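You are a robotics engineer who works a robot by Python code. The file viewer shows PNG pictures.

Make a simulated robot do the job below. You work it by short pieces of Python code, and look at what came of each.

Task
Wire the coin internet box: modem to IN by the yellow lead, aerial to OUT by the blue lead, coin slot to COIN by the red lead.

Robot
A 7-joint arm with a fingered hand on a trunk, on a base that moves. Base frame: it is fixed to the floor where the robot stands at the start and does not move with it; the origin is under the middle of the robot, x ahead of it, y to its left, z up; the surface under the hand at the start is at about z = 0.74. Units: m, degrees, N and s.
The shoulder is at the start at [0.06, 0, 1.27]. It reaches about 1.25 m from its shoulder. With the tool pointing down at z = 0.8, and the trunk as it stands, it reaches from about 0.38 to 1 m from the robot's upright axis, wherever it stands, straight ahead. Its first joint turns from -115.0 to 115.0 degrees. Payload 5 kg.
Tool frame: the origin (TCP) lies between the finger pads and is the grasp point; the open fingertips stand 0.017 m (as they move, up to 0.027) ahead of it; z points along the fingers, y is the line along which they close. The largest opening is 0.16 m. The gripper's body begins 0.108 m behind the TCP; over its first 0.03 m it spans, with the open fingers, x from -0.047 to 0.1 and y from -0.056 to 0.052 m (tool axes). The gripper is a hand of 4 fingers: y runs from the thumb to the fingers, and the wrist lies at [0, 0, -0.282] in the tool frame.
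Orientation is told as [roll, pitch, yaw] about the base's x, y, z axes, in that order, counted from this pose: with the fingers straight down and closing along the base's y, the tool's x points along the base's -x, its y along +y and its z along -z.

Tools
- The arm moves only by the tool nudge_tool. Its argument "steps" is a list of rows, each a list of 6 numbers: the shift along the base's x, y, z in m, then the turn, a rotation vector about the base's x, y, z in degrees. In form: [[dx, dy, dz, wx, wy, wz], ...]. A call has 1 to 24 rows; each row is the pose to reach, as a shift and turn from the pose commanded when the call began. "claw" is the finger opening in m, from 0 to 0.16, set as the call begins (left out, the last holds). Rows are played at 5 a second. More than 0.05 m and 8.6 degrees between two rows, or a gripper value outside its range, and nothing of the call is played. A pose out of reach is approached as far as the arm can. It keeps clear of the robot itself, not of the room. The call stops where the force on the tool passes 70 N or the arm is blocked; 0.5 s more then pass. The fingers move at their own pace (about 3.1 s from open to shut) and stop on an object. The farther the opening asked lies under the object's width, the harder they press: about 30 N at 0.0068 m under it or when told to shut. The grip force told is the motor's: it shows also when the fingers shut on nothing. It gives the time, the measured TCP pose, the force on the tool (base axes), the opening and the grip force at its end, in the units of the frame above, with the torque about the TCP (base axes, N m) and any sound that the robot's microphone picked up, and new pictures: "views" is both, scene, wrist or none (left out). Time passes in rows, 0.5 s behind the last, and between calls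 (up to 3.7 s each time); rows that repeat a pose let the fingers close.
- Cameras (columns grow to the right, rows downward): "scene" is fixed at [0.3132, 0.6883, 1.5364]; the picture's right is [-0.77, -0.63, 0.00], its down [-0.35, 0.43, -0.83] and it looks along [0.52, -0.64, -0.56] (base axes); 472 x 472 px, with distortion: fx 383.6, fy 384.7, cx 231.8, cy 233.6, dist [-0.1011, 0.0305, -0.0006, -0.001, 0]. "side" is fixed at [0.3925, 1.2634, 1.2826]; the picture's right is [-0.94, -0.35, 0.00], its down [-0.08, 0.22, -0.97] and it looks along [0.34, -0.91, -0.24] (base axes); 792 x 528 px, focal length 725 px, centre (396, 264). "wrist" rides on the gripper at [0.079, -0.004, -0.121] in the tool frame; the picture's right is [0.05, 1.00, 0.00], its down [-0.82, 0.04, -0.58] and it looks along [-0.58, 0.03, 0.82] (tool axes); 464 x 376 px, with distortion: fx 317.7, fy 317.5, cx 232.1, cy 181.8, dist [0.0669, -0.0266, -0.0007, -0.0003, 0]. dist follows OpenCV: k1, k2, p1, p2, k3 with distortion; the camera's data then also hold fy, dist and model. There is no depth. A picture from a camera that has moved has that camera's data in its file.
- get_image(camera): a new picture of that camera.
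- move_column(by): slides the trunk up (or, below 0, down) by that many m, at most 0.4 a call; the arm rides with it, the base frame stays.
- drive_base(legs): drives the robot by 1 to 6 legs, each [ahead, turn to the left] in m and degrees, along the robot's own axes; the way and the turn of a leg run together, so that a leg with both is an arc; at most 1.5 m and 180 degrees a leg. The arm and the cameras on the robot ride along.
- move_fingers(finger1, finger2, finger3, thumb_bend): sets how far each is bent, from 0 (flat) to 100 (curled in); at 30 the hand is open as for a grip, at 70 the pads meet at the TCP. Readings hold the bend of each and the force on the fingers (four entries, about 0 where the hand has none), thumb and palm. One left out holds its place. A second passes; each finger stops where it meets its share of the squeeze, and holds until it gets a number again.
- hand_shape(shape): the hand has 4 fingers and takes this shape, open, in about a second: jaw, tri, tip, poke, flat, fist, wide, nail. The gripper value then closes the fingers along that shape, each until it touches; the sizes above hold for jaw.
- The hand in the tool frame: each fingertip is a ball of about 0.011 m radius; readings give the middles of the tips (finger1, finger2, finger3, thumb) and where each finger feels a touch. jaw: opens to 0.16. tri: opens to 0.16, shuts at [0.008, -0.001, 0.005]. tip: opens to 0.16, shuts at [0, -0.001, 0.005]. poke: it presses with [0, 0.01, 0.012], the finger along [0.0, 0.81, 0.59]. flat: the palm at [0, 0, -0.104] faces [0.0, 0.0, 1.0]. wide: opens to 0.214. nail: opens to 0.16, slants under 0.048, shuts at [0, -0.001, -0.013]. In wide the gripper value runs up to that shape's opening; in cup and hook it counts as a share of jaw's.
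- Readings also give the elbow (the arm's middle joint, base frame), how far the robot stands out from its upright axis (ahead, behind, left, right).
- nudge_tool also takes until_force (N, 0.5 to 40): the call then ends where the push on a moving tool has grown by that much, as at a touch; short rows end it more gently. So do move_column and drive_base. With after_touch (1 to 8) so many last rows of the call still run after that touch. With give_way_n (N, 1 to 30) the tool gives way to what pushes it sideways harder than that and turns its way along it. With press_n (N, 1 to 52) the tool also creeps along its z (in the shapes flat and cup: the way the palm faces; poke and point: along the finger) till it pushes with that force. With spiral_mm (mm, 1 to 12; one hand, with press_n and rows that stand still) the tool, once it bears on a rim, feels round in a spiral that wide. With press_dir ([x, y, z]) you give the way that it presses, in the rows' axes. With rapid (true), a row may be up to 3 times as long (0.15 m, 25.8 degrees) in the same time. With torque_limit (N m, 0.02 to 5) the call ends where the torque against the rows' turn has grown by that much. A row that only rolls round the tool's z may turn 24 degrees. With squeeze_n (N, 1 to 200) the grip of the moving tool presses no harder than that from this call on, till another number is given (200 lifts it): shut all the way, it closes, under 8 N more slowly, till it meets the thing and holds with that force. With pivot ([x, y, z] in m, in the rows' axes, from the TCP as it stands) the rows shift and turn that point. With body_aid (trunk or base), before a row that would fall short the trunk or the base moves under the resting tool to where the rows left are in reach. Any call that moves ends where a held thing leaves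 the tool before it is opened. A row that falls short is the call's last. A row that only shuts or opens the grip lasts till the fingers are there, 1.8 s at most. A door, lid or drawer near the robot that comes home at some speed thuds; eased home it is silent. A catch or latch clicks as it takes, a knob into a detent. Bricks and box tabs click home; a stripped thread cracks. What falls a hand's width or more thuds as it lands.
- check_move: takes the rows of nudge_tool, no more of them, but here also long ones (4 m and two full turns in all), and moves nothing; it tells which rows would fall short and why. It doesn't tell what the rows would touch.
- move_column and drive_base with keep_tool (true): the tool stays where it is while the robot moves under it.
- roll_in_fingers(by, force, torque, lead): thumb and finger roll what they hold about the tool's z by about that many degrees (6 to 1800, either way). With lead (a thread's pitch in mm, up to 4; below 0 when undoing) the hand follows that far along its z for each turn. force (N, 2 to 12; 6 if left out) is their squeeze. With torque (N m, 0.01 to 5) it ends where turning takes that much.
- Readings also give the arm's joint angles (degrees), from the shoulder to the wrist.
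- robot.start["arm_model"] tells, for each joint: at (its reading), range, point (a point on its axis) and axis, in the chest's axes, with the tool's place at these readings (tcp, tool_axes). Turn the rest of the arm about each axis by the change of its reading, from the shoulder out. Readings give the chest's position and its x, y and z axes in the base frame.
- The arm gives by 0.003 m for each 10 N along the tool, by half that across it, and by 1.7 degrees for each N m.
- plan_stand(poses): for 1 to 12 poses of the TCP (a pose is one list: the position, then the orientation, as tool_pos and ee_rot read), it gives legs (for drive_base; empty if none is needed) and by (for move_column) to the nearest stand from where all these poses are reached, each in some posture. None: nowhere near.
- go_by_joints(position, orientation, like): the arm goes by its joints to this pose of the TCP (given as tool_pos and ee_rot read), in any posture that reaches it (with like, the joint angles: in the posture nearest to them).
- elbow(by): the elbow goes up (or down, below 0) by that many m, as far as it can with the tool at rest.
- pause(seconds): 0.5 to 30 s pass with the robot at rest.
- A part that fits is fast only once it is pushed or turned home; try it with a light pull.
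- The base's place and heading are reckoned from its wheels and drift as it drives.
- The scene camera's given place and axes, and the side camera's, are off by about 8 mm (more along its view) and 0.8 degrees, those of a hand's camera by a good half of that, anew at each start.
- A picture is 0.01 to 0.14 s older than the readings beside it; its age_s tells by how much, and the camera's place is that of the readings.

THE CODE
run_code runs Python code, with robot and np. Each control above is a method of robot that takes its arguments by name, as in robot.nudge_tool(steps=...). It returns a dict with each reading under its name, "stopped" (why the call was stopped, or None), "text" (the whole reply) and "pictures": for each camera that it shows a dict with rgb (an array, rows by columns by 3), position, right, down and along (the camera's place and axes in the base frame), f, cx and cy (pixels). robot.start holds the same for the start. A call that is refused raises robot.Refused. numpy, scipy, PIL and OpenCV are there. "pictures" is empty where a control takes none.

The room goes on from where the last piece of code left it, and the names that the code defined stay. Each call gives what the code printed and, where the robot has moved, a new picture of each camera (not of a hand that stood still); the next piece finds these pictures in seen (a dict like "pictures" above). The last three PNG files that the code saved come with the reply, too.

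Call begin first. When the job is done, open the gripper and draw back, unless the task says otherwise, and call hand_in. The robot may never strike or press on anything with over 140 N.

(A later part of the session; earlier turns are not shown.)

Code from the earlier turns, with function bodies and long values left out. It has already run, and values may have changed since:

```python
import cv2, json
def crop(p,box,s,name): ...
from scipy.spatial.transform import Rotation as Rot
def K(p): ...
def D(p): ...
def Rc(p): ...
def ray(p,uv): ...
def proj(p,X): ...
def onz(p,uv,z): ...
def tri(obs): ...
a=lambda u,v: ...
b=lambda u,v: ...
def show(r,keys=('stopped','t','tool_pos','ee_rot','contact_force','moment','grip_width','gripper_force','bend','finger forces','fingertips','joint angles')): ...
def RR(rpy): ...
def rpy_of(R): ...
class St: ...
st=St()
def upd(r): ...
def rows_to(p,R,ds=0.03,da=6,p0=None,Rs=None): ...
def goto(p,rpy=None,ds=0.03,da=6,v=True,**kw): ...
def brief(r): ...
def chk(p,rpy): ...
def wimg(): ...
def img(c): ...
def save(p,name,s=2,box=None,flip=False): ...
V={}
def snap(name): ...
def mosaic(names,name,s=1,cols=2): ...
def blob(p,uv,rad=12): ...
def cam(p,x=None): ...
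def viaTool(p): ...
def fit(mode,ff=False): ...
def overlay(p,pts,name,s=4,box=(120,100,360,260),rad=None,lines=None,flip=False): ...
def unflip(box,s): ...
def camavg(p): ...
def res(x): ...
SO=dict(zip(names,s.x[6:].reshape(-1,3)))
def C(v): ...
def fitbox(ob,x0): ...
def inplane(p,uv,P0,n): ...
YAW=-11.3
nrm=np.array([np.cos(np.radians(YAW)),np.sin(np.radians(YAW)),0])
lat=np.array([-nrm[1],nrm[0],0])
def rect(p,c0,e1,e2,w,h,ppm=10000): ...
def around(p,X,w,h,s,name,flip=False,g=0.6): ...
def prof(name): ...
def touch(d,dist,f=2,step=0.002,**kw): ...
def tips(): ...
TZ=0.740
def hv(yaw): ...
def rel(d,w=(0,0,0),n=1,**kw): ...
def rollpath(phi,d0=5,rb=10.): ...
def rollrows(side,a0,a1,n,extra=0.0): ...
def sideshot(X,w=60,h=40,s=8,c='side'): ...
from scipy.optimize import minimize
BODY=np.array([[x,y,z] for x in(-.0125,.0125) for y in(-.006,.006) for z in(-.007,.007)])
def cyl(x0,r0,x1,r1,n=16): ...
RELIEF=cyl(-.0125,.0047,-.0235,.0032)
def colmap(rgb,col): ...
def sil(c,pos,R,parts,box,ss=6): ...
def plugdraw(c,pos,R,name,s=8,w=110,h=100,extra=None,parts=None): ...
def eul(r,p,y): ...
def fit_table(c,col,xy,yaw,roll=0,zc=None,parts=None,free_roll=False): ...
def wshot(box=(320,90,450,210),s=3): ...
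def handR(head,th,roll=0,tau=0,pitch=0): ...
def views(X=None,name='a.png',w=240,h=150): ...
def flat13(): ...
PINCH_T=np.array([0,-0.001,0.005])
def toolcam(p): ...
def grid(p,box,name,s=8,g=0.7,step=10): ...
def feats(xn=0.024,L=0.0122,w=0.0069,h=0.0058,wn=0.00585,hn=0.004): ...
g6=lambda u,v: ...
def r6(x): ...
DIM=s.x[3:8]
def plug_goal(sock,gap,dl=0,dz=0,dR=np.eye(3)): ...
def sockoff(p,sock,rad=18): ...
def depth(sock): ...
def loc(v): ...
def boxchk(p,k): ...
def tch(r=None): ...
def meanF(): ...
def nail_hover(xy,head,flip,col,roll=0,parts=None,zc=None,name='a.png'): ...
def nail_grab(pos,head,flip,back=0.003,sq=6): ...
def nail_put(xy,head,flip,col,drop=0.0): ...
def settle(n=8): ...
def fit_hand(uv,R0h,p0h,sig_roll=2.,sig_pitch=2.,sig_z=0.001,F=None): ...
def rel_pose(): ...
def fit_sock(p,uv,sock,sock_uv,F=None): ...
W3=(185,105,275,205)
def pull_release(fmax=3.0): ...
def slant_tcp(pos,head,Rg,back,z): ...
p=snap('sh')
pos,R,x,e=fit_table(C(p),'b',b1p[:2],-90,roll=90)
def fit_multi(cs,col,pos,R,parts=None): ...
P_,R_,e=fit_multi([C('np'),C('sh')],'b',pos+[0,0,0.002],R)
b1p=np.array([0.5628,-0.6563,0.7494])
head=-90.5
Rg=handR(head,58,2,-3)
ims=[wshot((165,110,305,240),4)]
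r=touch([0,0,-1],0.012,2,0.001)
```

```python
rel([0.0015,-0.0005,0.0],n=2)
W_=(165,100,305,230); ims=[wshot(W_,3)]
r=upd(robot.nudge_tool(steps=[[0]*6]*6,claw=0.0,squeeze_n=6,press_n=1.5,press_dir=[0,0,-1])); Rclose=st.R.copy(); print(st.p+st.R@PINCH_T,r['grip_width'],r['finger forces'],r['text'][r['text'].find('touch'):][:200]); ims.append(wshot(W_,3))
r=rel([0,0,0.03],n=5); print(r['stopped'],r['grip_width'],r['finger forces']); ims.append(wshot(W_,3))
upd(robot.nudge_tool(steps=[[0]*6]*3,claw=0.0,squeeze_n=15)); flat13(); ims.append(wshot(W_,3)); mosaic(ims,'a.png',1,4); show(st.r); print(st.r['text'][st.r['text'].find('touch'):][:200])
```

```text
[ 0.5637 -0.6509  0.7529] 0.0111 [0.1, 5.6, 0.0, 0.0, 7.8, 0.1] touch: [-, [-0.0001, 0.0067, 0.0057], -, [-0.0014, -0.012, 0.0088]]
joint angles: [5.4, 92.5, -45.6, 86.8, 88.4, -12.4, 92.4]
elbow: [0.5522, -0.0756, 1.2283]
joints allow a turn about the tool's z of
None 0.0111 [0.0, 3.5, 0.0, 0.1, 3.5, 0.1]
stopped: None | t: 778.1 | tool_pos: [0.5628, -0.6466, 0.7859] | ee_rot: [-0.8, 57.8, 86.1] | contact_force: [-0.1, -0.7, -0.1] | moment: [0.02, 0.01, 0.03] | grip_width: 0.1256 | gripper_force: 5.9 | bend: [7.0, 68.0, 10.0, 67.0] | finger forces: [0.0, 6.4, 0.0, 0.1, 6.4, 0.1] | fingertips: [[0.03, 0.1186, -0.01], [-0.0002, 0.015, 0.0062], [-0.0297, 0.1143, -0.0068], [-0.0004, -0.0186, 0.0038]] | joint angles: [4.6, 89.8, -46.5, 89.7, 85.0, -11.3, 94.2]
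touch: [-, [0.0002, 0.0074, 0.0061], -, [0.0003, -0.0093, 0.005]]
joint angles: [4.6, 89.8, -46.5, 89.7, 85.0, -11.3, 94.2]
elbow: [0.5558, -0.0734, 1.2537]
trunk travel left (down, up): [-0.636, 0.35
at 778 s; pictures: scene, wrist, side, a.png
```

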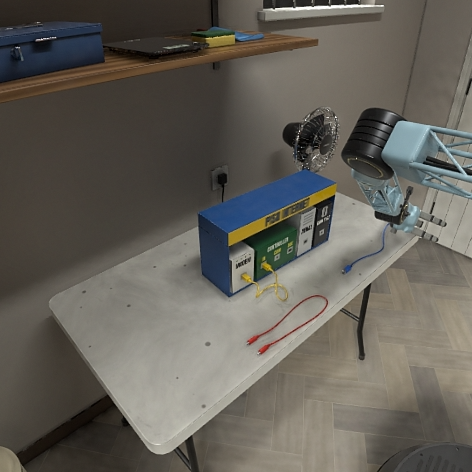

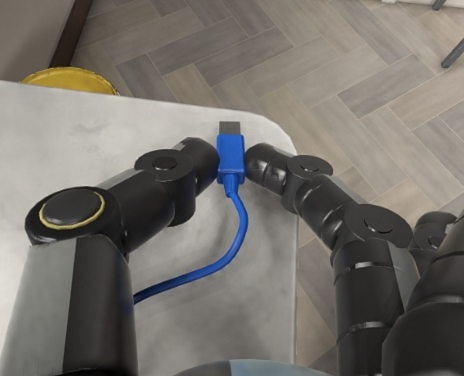

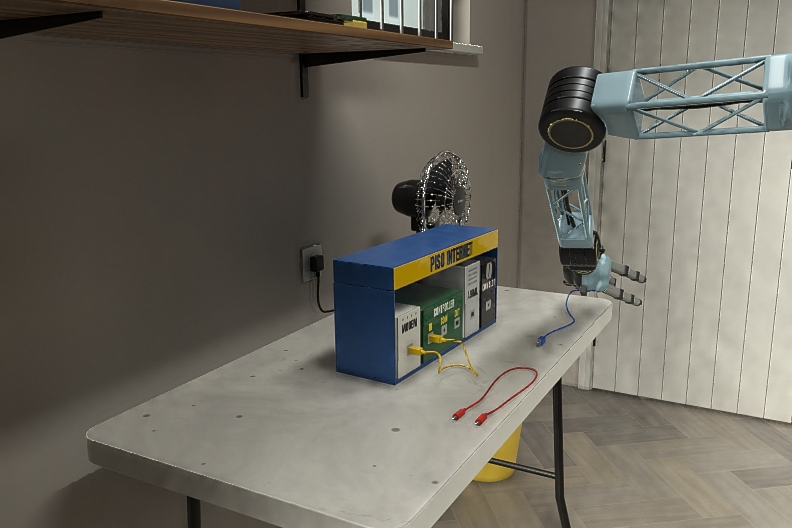

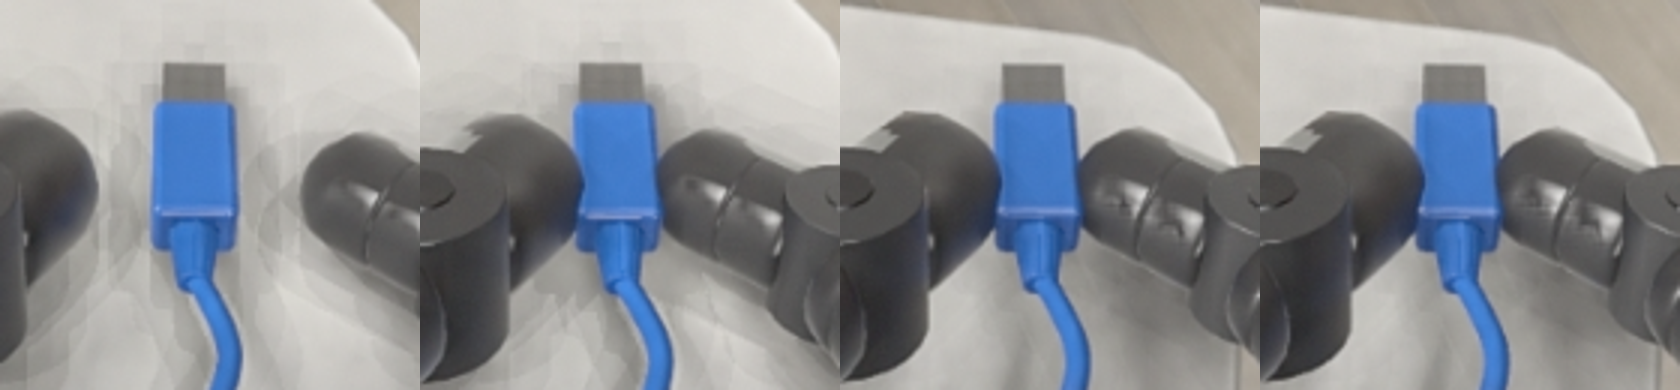

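```python
rel([0,0.0,0.04],n=4)
upd(robot.nudge_tool(steps=[[0]*6]*8,claw=0.0,squeeze_n=15)); print(st.r['finger forces'],st.r['bend'])
upd(robot.pause(seconds=1)); print(st.r['finger forces'],st.r['bend'])
flat13(); print(st.r['finger forces'],st.r['bend'])
p=snap('h1'); print(st.r['finger forces'],st.r['bend']); G=grid(p,(190,110,275,215),'a.png',9); print(feats(*DIM))
```

```text
[0.1, 6.9, 0.1, 0.1, 6.9, 0.0] [26.0, 67.0, 25.0, 67.0]
[0.0, 7.2, 0.1, 0.1, 7.2, 0.0] [26.0, 68.0, 27.0, 67.0]
[0.1, 6.9, 0.0, 0.0, 6.8, 0.0] [7.0, 68.0, 7.0, 67.0]
[0.1, 6.9, 0.0, 0.0, 6.8, 0.1] [7.0, 68.0, 7.0, 67.0]
[[ 0.0232  0.0057  0.004 ]
 [ 0.0232 -0.0057  0.004 ]
 [ 0.0127  0.0073  0.0054]
 [ 0.0127 -0.0073  0.0054]
 [-0.0127  0.0073  0.0054]
 [-0.0127 -0.0073  0.0054]
 [-0.0127  0.0073 -0.0054]
 [-0.0127 -0.0073 -0.0054]]
at 788 s; pictures: scene, wrist, side, a.png
```

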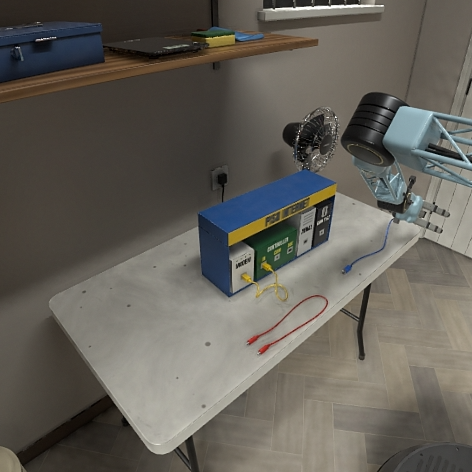

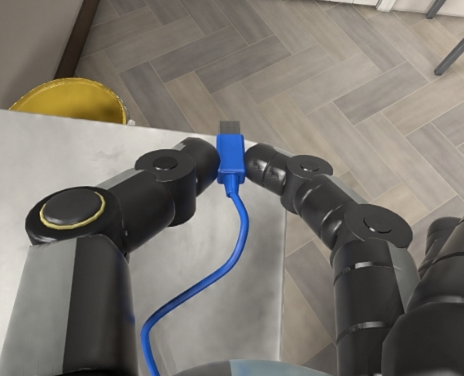

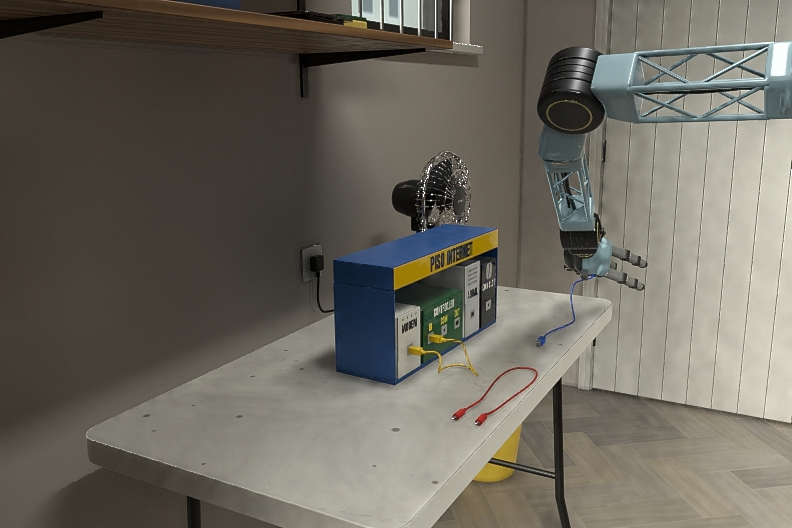

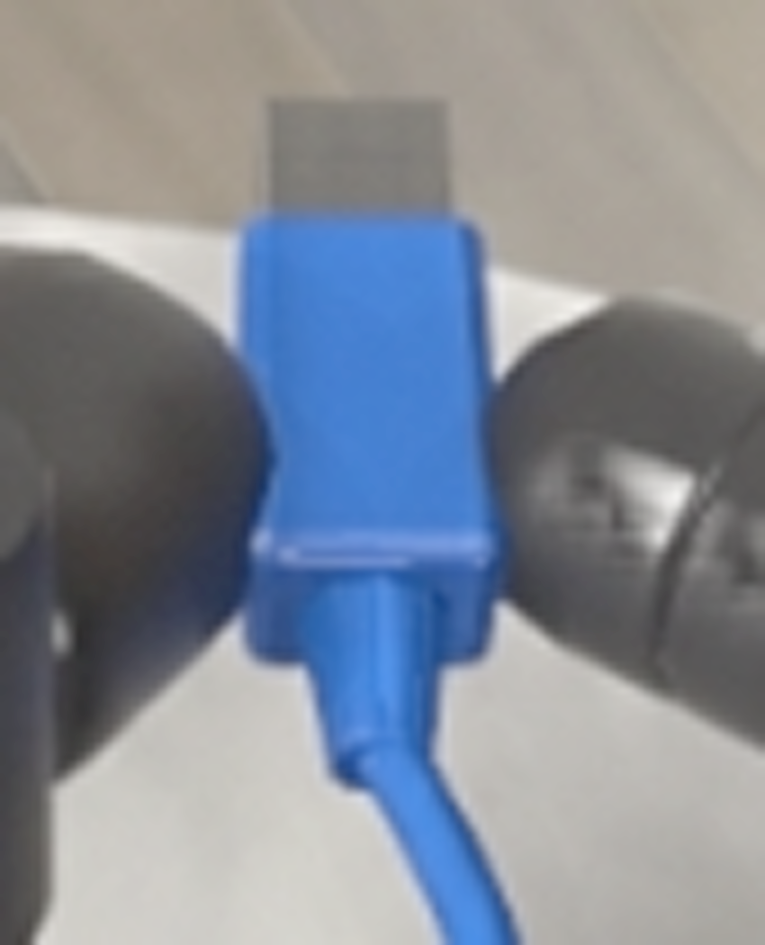

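```python
for i in range(3):
    r=upd(robot.nudge_tool(steps=[[0]*6]*6,claw=0.0,squeeze_n=25)); print(r['finger forces'],r['bend'],r['gripper_force'],r['grip_width'])
print(r['text'])
p=snap('h2'); G=grid(p,(190,110,275,215),'a.png',9)
```

```text
[0.0, 10.4, 0.1, 0.0, 10.4, 0.0] [26.0, 68.0, 26.0, 67.0] 11.8 0.0097
[0.1, 10.3, 0.0, 0.0, 10.4, 0.0] [27.0, 68.0, 27.0, 67.0] 11.4 0.0097
[0.0, 10.4, 0.0, 0.1, 10.4, 0.0] [27.0, 68.0, 27.0, 67.0] 11.2 0.0097
t: 791.8
tool_pos: [0.5613, -0.6462, 0.8266]
ee_rot: [-0.8, 57.8, 86.1]
contact_force: [0.8, -0.4, 0.0]
mean force: [-0.19, 0.1, -0.06]
moment: [-0.01, -0.02, 0.0]
grip_width: 0.0097
gripper_force: 11.2
shape: tip
bend: [27.0, 68.0, 27.0, 67.0]
finger forces: [0.0, 10.4, 0.0, 0.1, 10.4, 0.0]
fingertips: [[0.0305, 0.0958, 0.0035], [-0.0004, 0.0149, 0.0056], [-0.0306, 0.0952, 0.0046], [0.0005, -0.0176, 0.0037]]
touch: [-, [-0.0001, 0.0078, 0.0057], -, [0.0001, -0.0072, 0.0059]]
joint angles: [3.6, 87.3, -47.8, 92.2, 82.6, -10.1, 95.6]
elbow: [0.5592, -0.0637, 1.2835]
joints allow a turn about the tool's z of: [90.0, -360.0]
trunk travel left (down, up): [-0.646, 0.344]
robot x, y, heading: [-0.0021, -0.0025, -0.0]
stands out: [0.653, 0.31, 0.35, 0.677]
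chest position: [0.0008, -0.0, 1.2911]
chest axes: [[1.0, 0.0, -0.0001], [0.0, 1.0, 0.0001], [0.0001, -0.0001, 1.0]]
at 792 s; pictures: scene, wrist, side, a.png
```

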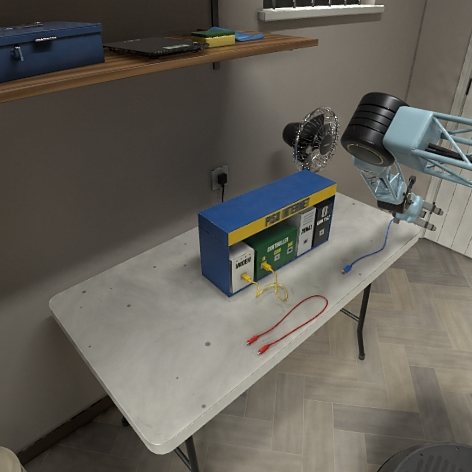

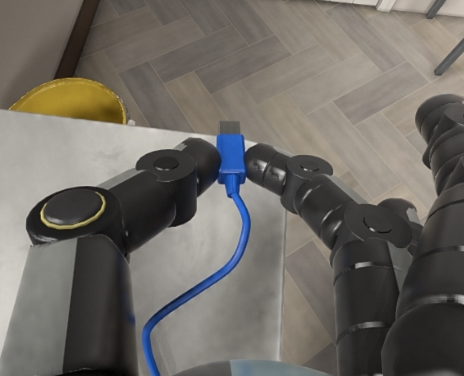

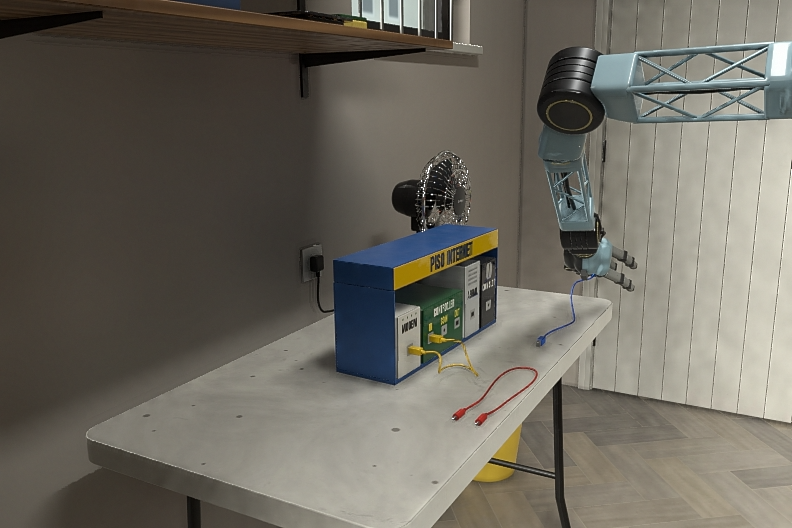

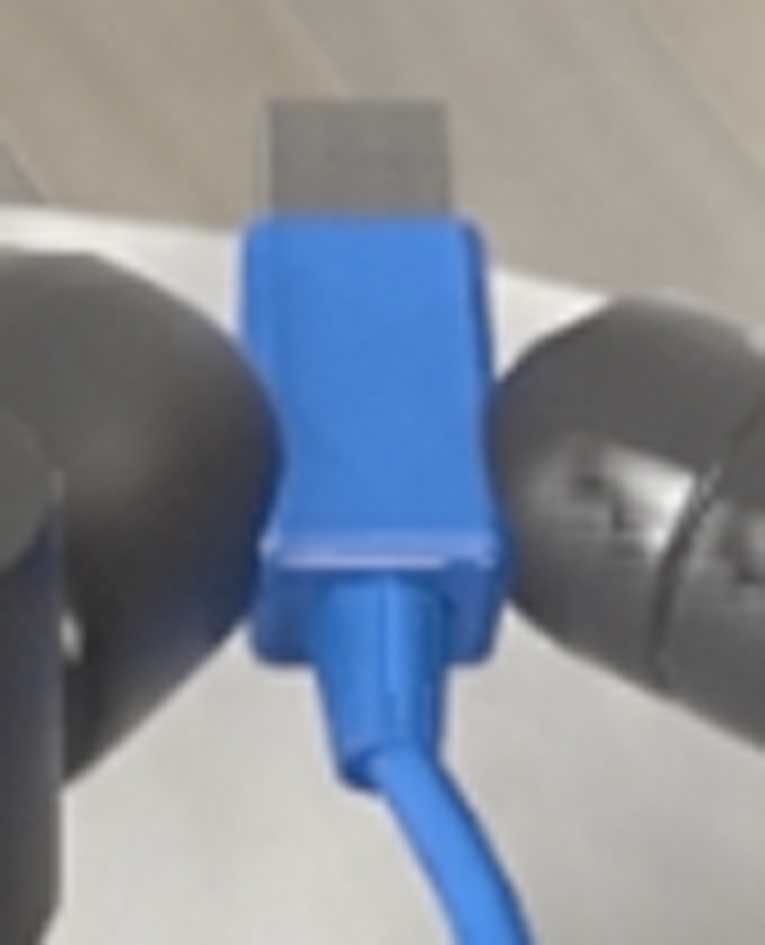

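```python
r=upd(robot.nudge_tool(steps=[[0]*6]*6,claw=0.0,squeeze_n=32)); print(r['finger forces'],r['gripper_force'])
flat13(); print(st.r['finger forces'],st.r['bend'])
# lift, swing round to the box's heading, staying well in front of the box
R1=handR(-70,62,2,-3); goto([0.57,-0.58,0.92],R1,ds=0.015,da=4)
R2=handR(-40,66,1,-3); goto([0.62,-0.42,0.94],R2,ds=0.015,da=4)
R3=handR(YAW,70,0,-3); goto([0.68,-0.22,0.92],R3,ds=0.015,da=4)
p=snap('h3'); G=grid(p,(190,110,275,215),'a.png',9); show(st.r)
```

```text
[0.0, 12.7, 0.0, 0.0, 12.6, 0.0] 13.5
[0.0, 12.6, 0.0, 0.0, 12.6, 0.0] [2.0, 68.0, 0.0, 67.0]
stopped: None | t: 796.9 | tool_pos: [0.5731, -0.5801, 0.9196] | ee_rot: [-1.3, 61.9, 106.6] | contact_force: [0.5, -0.9, 0.4] | grip_width: 0.1309 | gripper_force: 12.8 | joint angles: [9.2, 68.0, -33.7, 112.9, 31.1, -39.3, 118.9] | elbow: [0.5242, -0.1021, 1.4465]
stopped: None | t: 799.7 | tool_pos: [0.6189, -0.4202, 0.9403] | ee_rot: [0.2, 66.1, 137.3] | contact_force: [-0.2, 0.2, 0.4] | grip_width: 0.1309 | gripper_force: 12.7 | joint angles: [3.9, 65.0, -30.3, 127.8, 10.1, -66.7, 121.2] | elbow: [0.5237, -0.0533, 1.4642]
stopped: None | t: 803.1 | tool_pos: [0.6806, -0.2195, 0.9195] | ee_rot: [3.8, 70.1, 169.4] | contact_force: [0.1, 0.7, -0.1] | grip_width: 0.1309 | gripper_force: 12.9 | joint angles: [-6.7, 70.5, -27.4, 130.7, 1.2, -86.1, 116.6] | elbow: [0.5418, 0.038, 1.4213]
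stopped: None | t: 803.7 | tool_pos: [0.6805, -0.22, 0.9196] | ee_rot: [3.5, 70.2, 169.2] | contact_force: [0.2, 0.4, 0.1] | moment: [0.02, 0.04, -0.02] | grip_width: 0.1309 | gripper_force: 12.7 | bend: [2.0, 68.0, 0.0, 67.0] | finger forces: [0.0, 12.4, 0.0, 0.1, 12.5, 0.0] | fingertips: [[0.0296, 0.124, -0.0155], [-0.0004, 0.0149, 0.0056], [-0.0298, 0.1271, -0.0165], [0.0005, -0.0176, 0.0037]] | joint angles: [-6.7, 70.5, -27.4, 130.7, 1.1, -86.2, 116.6]
at 804 s; pictures: scene, wrist, side, a.png
```

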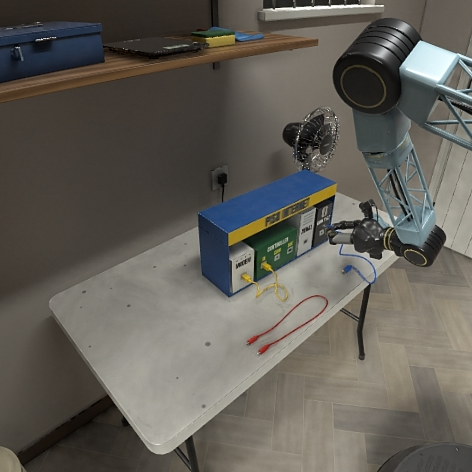

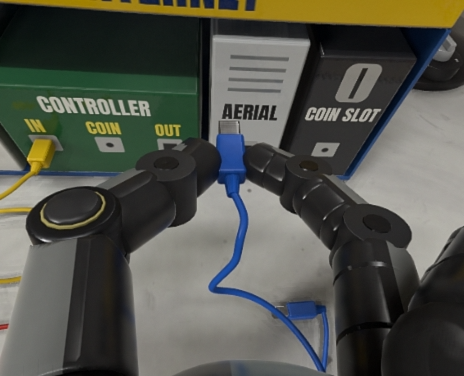

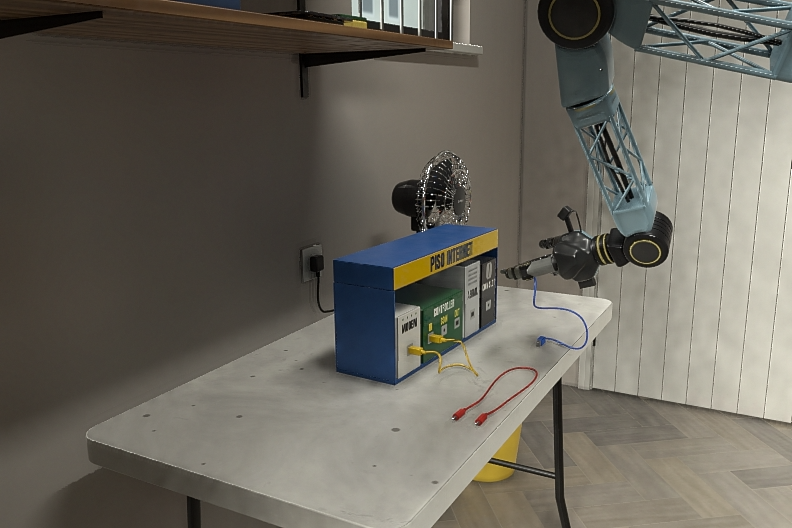

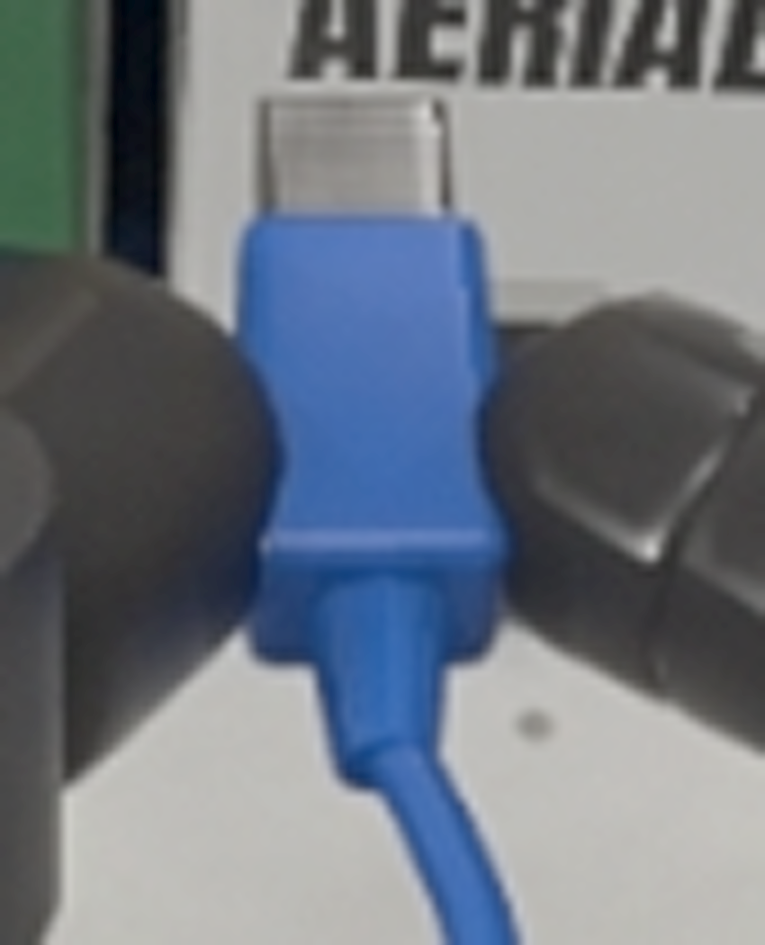

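```python
uv=[G(263,99),G(447,99),G(243,219),G(485,219),G(252,540),G(507,541),G(252,661),G(497,661)]
R0h=Rclose.T@eul(0,13,-90.5); p0h=PINCH_T+R0h@[0.006,0,-0.002]
ph,Rh=fit_hand(uv,R0h,p0h,sig_roll=2,sig_pitch=3,sig_z=0.0015)
print('pinch in plug frame',Rh.T@(PINCH_T-ph)*1000)
pg,Rt=plug_goal('out',0.03); print(pg,rpy_of(Rt),Rt[:,2],Rt[:,1])
for k in ('coin',):
    boxchk(p,k)
# two views of the front with the sockets in the clear
goto(plug_goal('out',0.075,dl=-0.03,dz=0.03)[0],Rt,ds=0.012,da=3); pa=snap('k1')
goto(plug_goal('out',0.05,dl=0.0,dz=0.0)[0],Rt,ds=0.012,da=3); pb=snap('k2')
for q in (pa,pb):
    for k in ('coin','out','aerial','slot'):
        try: boxchk(q,k)
        except Exception as e: print(k,'n/a')
mosaic(['k1','k2'],'a.png',2,2)
```

```text
fit [ 2.1844 -0.8395 -1.7354] [0.2176 0.3286 0.3005] 2.3896576349159915
pinch in plug frame [-8.2012  0.8964  3.685 ]
[ 0.7393 -0.1732  0.8043] [ -2.9162  71.3079 163.0812] [ 0.9199 -0.2266 -0.3201] [-0.2445 -0.9695 -0.0163]
numpy/_core/fromnumeric.py:3860: RuntimeWarning: Mean of empty slice.
  return _methods._mean(a, axis=axis, dtype=dtype,
numpy/_core/_methods.py:144: RuntimeWarning: invalid value encountered in scalar divide
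  ret = ret.dtype.type(ret / rcount)
coin seen-pred px [0.0819 0.3568]
stopped: None | t: 806.1 | tool_pos: [0.6875, -0.1921, 0.8334] | ee_rot: [-3.4, 71.3, 162.9] | contact_force: [0.3, -0.1, -0.2] | grip_width: 0.1309 | gripper_force: 12.4 | joint angles: [-5.6, 80.6, -21.4, 122.5, 7.1, -89.2, 116.2] | elbow: [0.5578, 0.0322, 1.3356]
stopped: None | t: 808.0 | tool_pos: [0.7222, -0.1705, 0.8052] | ee_rot: [-2.2, 71.1, 163.4] | contact_force: [-0.1, 0.4, -0.2] | grip_width: 0.1309 | gripper_force: 12.9 | joint angles: [-7.0, 81.8, -19.0, 117.2, 10.5, -84.5, 113.9] | elbow: [0.5579, 0.0467, 1.3219]
coin seen-pred px [-0.1713  0.3466]
out seen-pred px [-0.4712  0.1579]
aerial seen-pred px [-0.4014  0.2704]
slot seen-pred px [-0.3783 -0.2462]
coin seen-pred px [-0.0185 -0.4069]
out seen-pred px [0.2328 0.4985]
aerial seen-pred px [-0.3542  0.1817]
slot seen-pred px [-5.7889  0.4326]
at 809 s; pictures: scene, wrist, side, a.png
```

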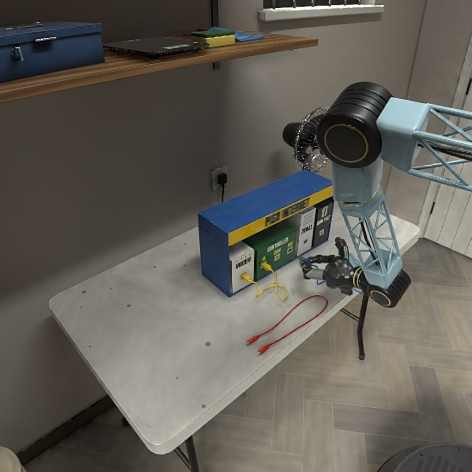

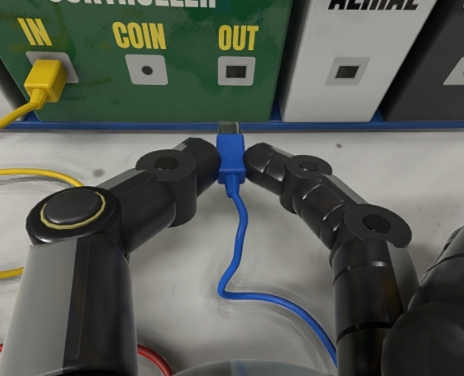

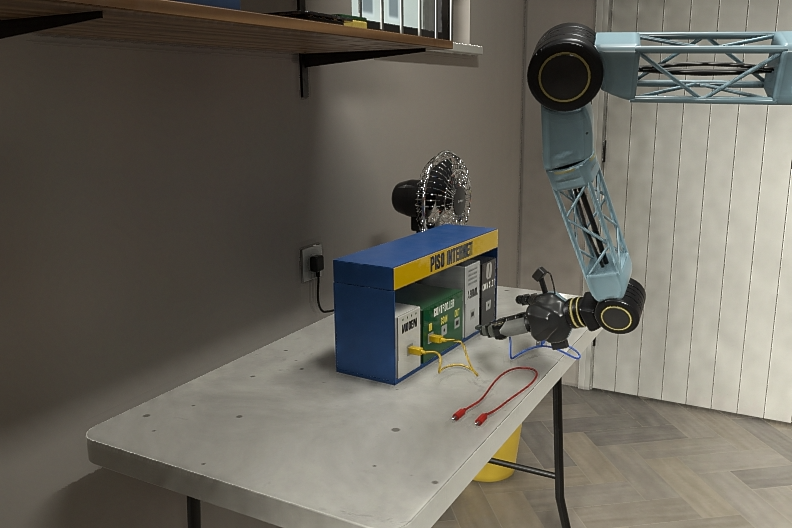

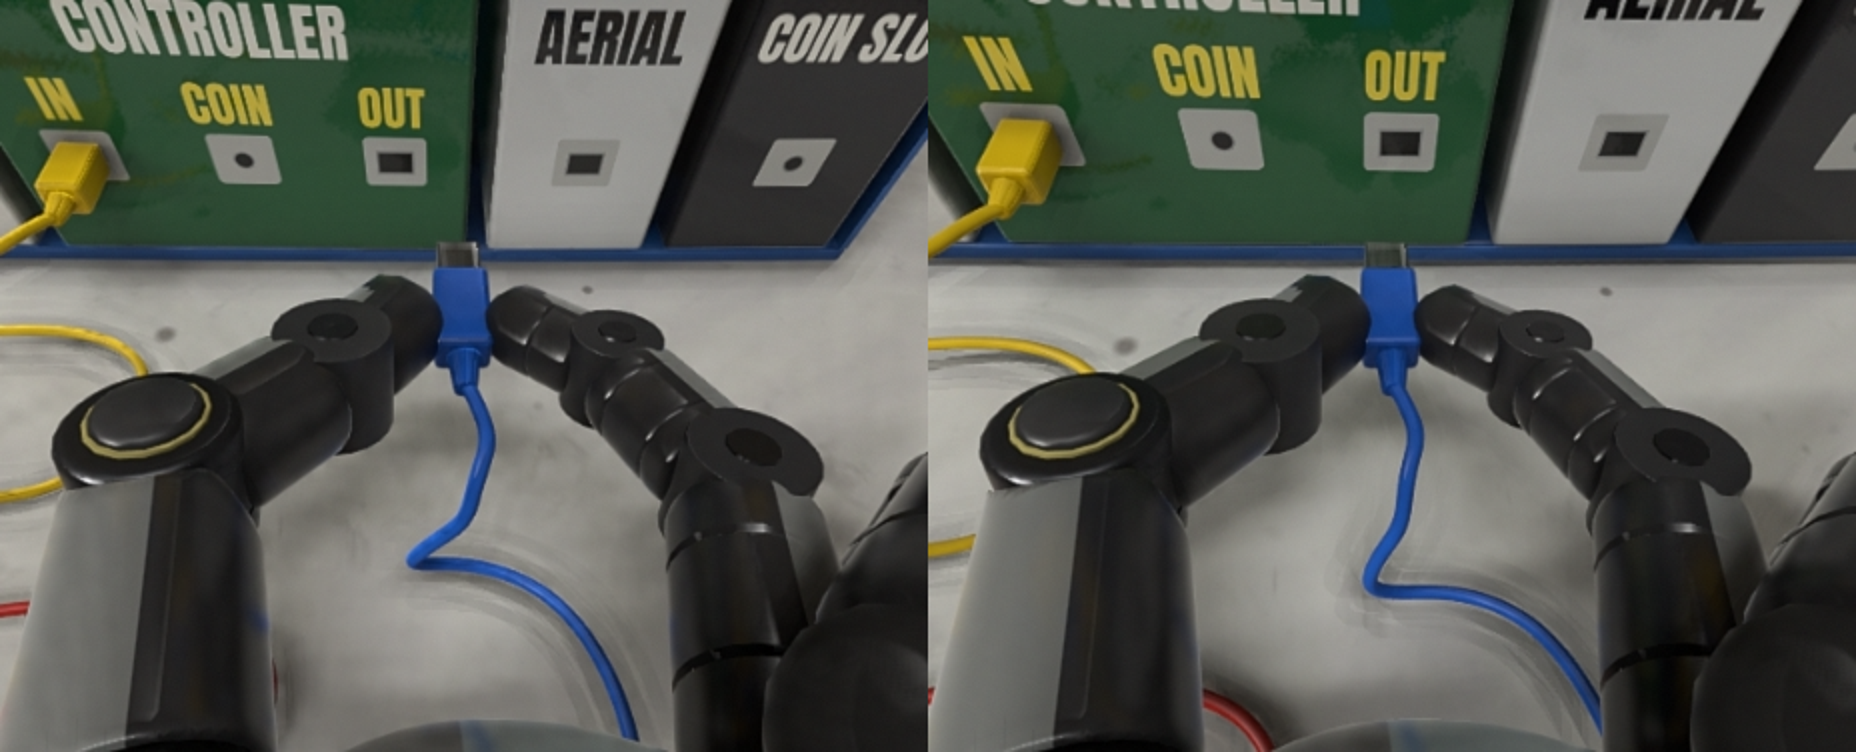

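```python
pg,Rt=plug_goal('out',0.016); goto(pg,Rt,ds=0.008,v=False)
p=snap('i1'); d=sockoff(p,'out',16); print(depth('out')); G=grid(p,(190,70,280,200),'a.png',8)
```

```text
uv [226. 104.] pred [226.2689 104.4119] area 1089.0 to go: gap,left,up (mm) [17.7226  1.0937 -0.3701] plug rpy [ 0.1749 -0.0761  0.1339]
[-18.2  -0.    0.3]
at 810 s; pictures: scene, wrist, side, a.png
```

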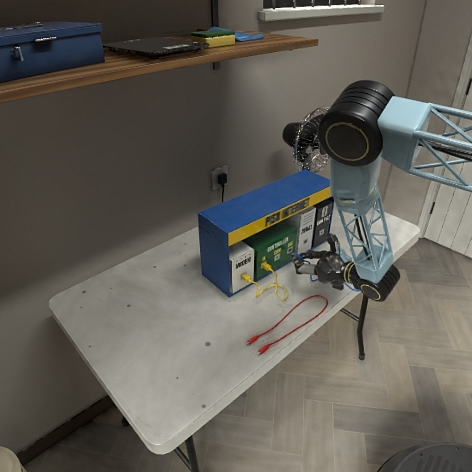

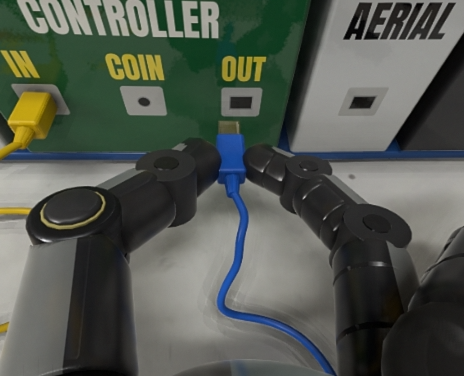

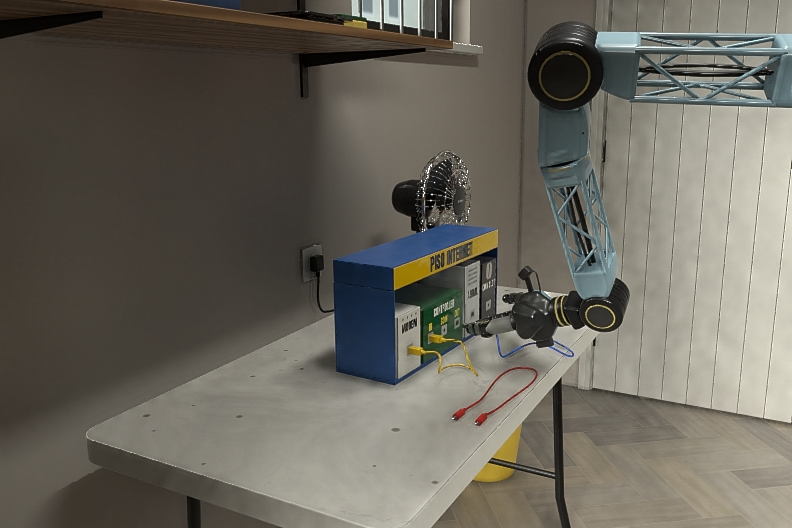

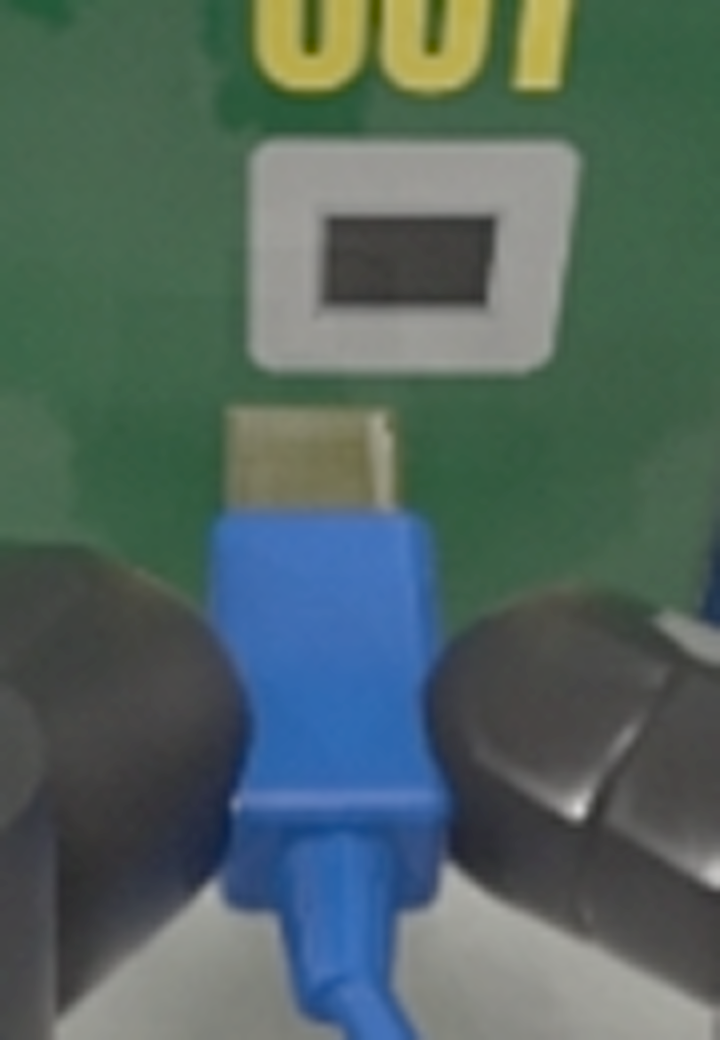

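```python
seeds={'k1':dict(coin=(122,79.5),out=(197.5,81),aerial=(292,81.5),slot=(396.5,81.5)),
       'k2':dict(coin=(147,70),out=(236,71.5),aerial=(347,71.5)),
       'i1':dict(coin=(143,102),out=(240.4,102),aerial=(362,102)),
       'h3':dict(coin=(110,145))}
obs={}
for v,dd in seeds.items():
    for k,s in dd.items():
        uv,ar=blob(V[v],s,16 if k in('out','aerial') else 8); c=C(v)
        obs.setdefault(k,[]).append((c,uv))
        X=onz(c,uv,SO[k][2]); print(v,k,uv.round(1),round(ar),'pred',proj(c,SO[k])[0].round(1),'shift n,l (z fixed)',loc((X-SO[k])*1000))
for k,o in obs.items():
    if len(o)>1:
        X,e=tri(o); print(k,X,e,loc((X-SO[k])*1000))
```

```text
k1 coin [121.6  79.7] 51 pred [110.2  80.7] shift n,l (z fixed) [ 1.44 -8.34  0.  ]
k1 out [197.3  80.9] 168 pred [186.5  81.8] shift n,l (z fixed) [ 1.33 -8.46  0.  ]
k1 aerial [291.8  81.6] 162 pred [281.4  82.7] shift n,l (z fixed) [ 1.48 -8.57  0.  ]
k1 slot [396.2  81.4] 47 pred [386.4  82.2] shift n,l (z fixed) [ 1.  -8.2  0. ]
k2 coin [146.7  69.9] 74 pred [132.   72.4] shift n,l (z fixed) [ 2.88 -9.03  0.  ]
k2 out [235.6  71.3] 237 pred [221.8  73.5] shift n,l (z fixed) [ 2.43 -9.34  0.  ]
k2 aerial [346.6  71.5] 230 pred [333.4  73.8] shift n,l (z fixed) [ 2.44 -9.66  0.  ]
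i1 coin [143.7 101.4] 79 pred [129.2 103.9] shift n,l (z fixed) [ 2.35 -8.18  0.  ]
i1 out [240.5 102.2] 251 pred [226.3 104.4] shift n,l (z fixed) [ 2.07 -8.83  0.  ]
i1 aerial [361.9 102.1] 242 pred [347.7 104.3] shift n,l (z fixed) [ 1.97 -9.38  0.  ]
h3 coin [109.5 144.5] 25 pred [ 98.9 145.6] shift n,l (z fixed) [ 1.77 -9.55  0.  ]
coin [ 0.8164 -0.1387  0.7998] [array([ 0.6, -0.6]), array([-0.5,  0.6]), array([1. , 0.3]), array([-0.8, -0.1])] [ 1.22 -9.03  0.73]
out [ 0.8032 -0.195   0.8014] [array([ 0.1, -0.6]), array([-0.5,  0.3]), array([0.3, 0.4])] [-1.06 -8.72  2.33]
aerial [ 0.7883 -0.2678  0.8017] [array([ 0.1, -0.4]), array([-0.3,  0.3]), array([0.1, 0.3])] [-0.75 -7.92  2.1 ]
at 810 s; pictures: none, as the robot has not moved
```

```python
SO_old={k:v.copy() for k,v in SO.items()}
for k in SO: SO[k]=SO[k]-lat*0.0089
_blob=blob
def blob(p,uv,rad=12):
    q,ar=_blob(p,uv,rad)
    if ar>0.6*(2*rad+1)**2: raise ValueError('blob failed')
    return q,ar
pg,Rt=plug_goal('out',0.016,dz=0.001); goto(pg,Rt,ds=0.004,v=False)
p=snap('i1'); d=sockoff(p,'out',18); print(depth('out')); G=grid(p,(190,70,280,200),'a.png',8)
```

```text
uv [227.7761 105.7323] pred [227.2513 108.2861] area 261.72222222222223 to go: gap,left,up (mm) [14.002   0.1675  1.5207] plug rpy [ 0.095  -0.0815  0.0825]
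[-14.1   0.1   0.4]
at 812 s; pictures: scene, wrist, side, a.png
```

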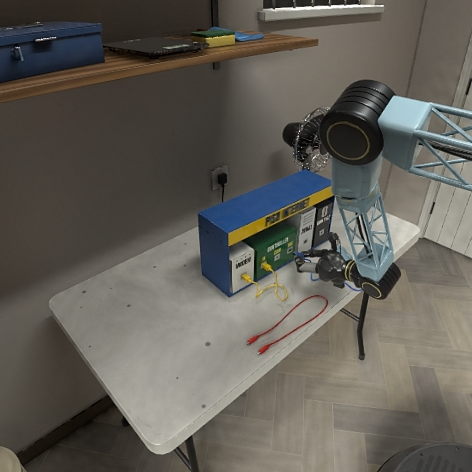

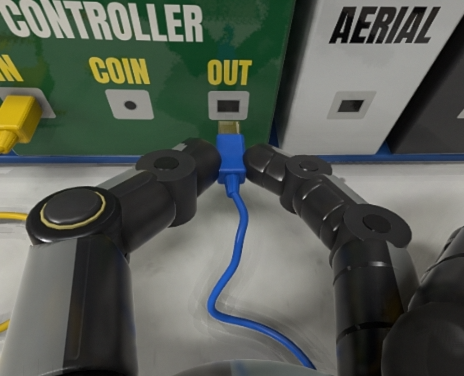

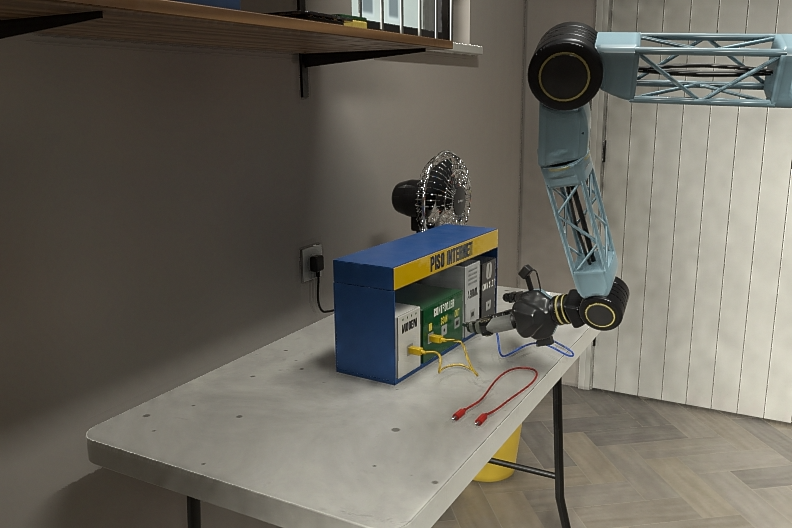

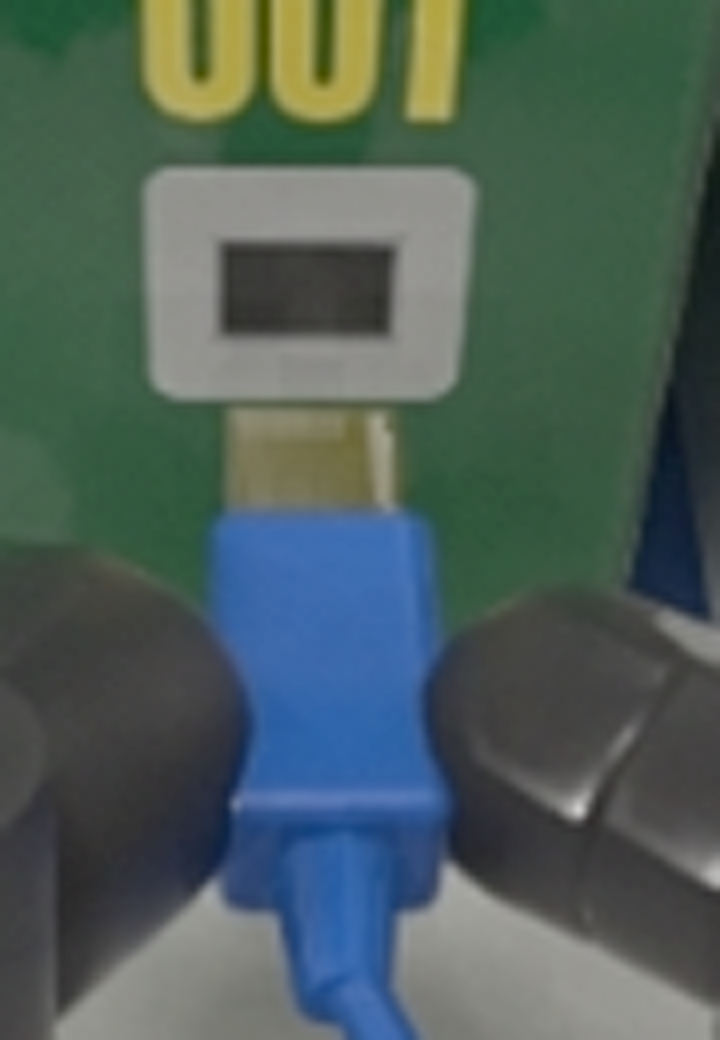

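```python
rel(d-nrm*0.004,n=4); p=snap('i2'); ims=[wshot(W3,5)]
print(depth('out'))
r=touch(nrm,0.016,3,0.001); print(depth('out'),loc(r['contact_force']),tch()); ims.append(wshot(W3,5)); print(meanF())
mosaic(ims,'a.png',1,2); p=snap('i3'); G=grid(p,(190,100,280,210),'b.png',9)
```

```text
[-6.2  0.4  2.4]
[ 5.  -0.3  0.8] [-0.53 -0.92  0.9 ] ['touch: [-, [0.0002, 0.0069, 0.0058], -, [0.0, -0.0076, 0.0034]]', 'stopped in row 13: the force on the tool changed by as much as was asked; the commanded po']
[ 0.11 -0.68 -0.44]
at 817 s; pictures: scene, wrist, side, a.png, b.png
```

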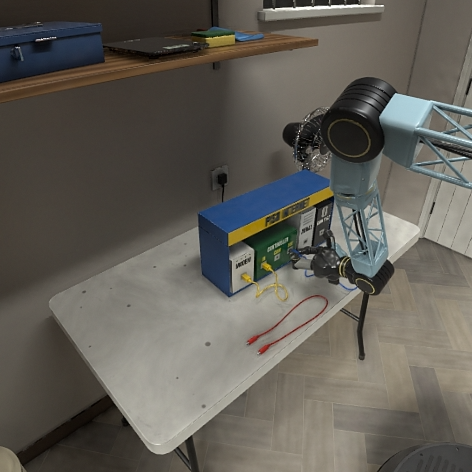

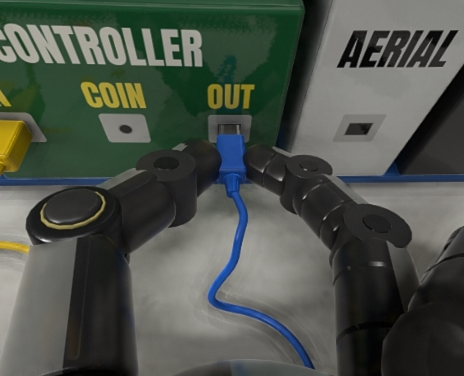

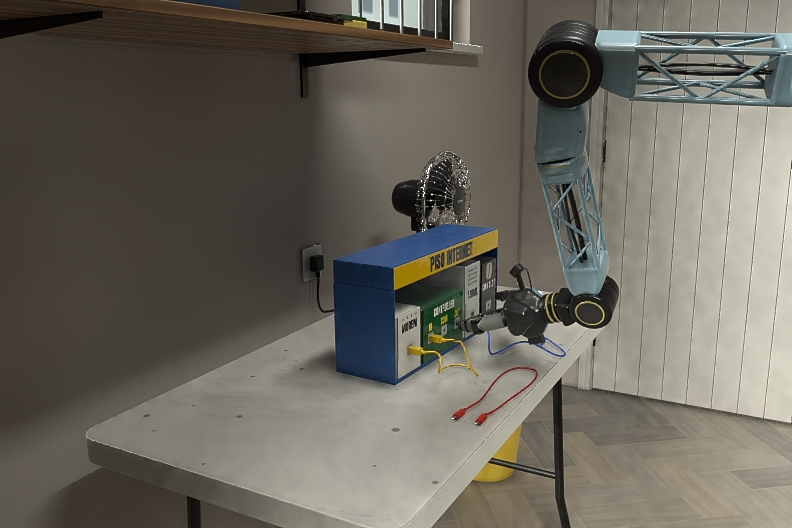

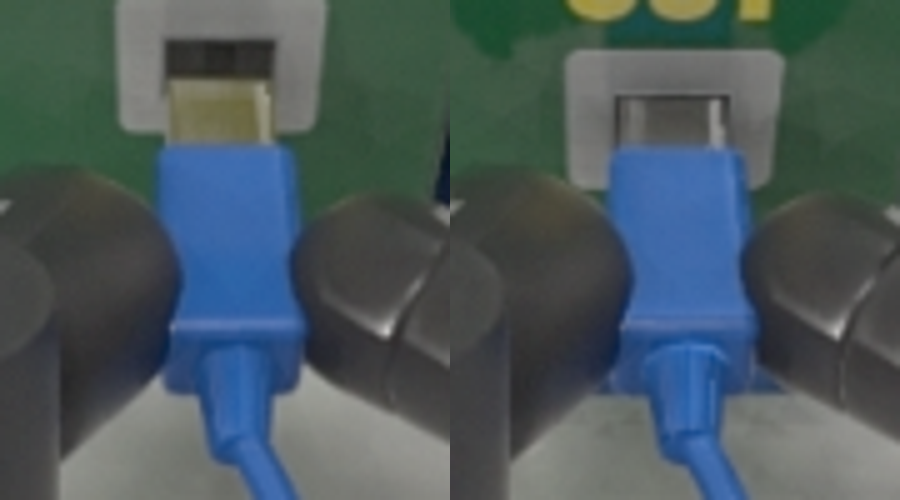

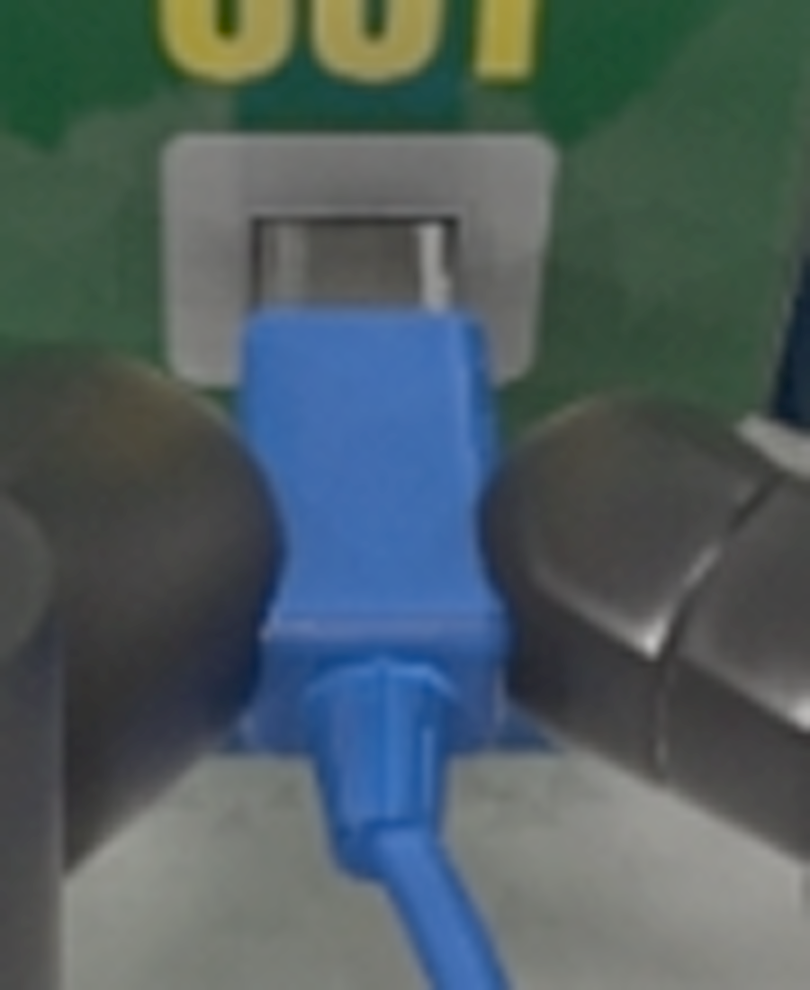

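```python
ims=[]
r=touch(nrm,0.012,15,0.001); print(depth('out'),loc(r['contact_force']),tch()); ims.append(wshot(W3,5)); print(meanF())
mosaic(ims,'a.png',1,1)
```

```text
[9.8 0.8 1.4] [-12.41  -0.65   0.1 ] ['touch: [-, [0.0001, 0.0082, 0.0064], -, [0.0004, -0.006, 0.004]]']
[-12.47  -1.1   -0.76]
at 821 s; pictures: scene, wrist, side, a.png
```

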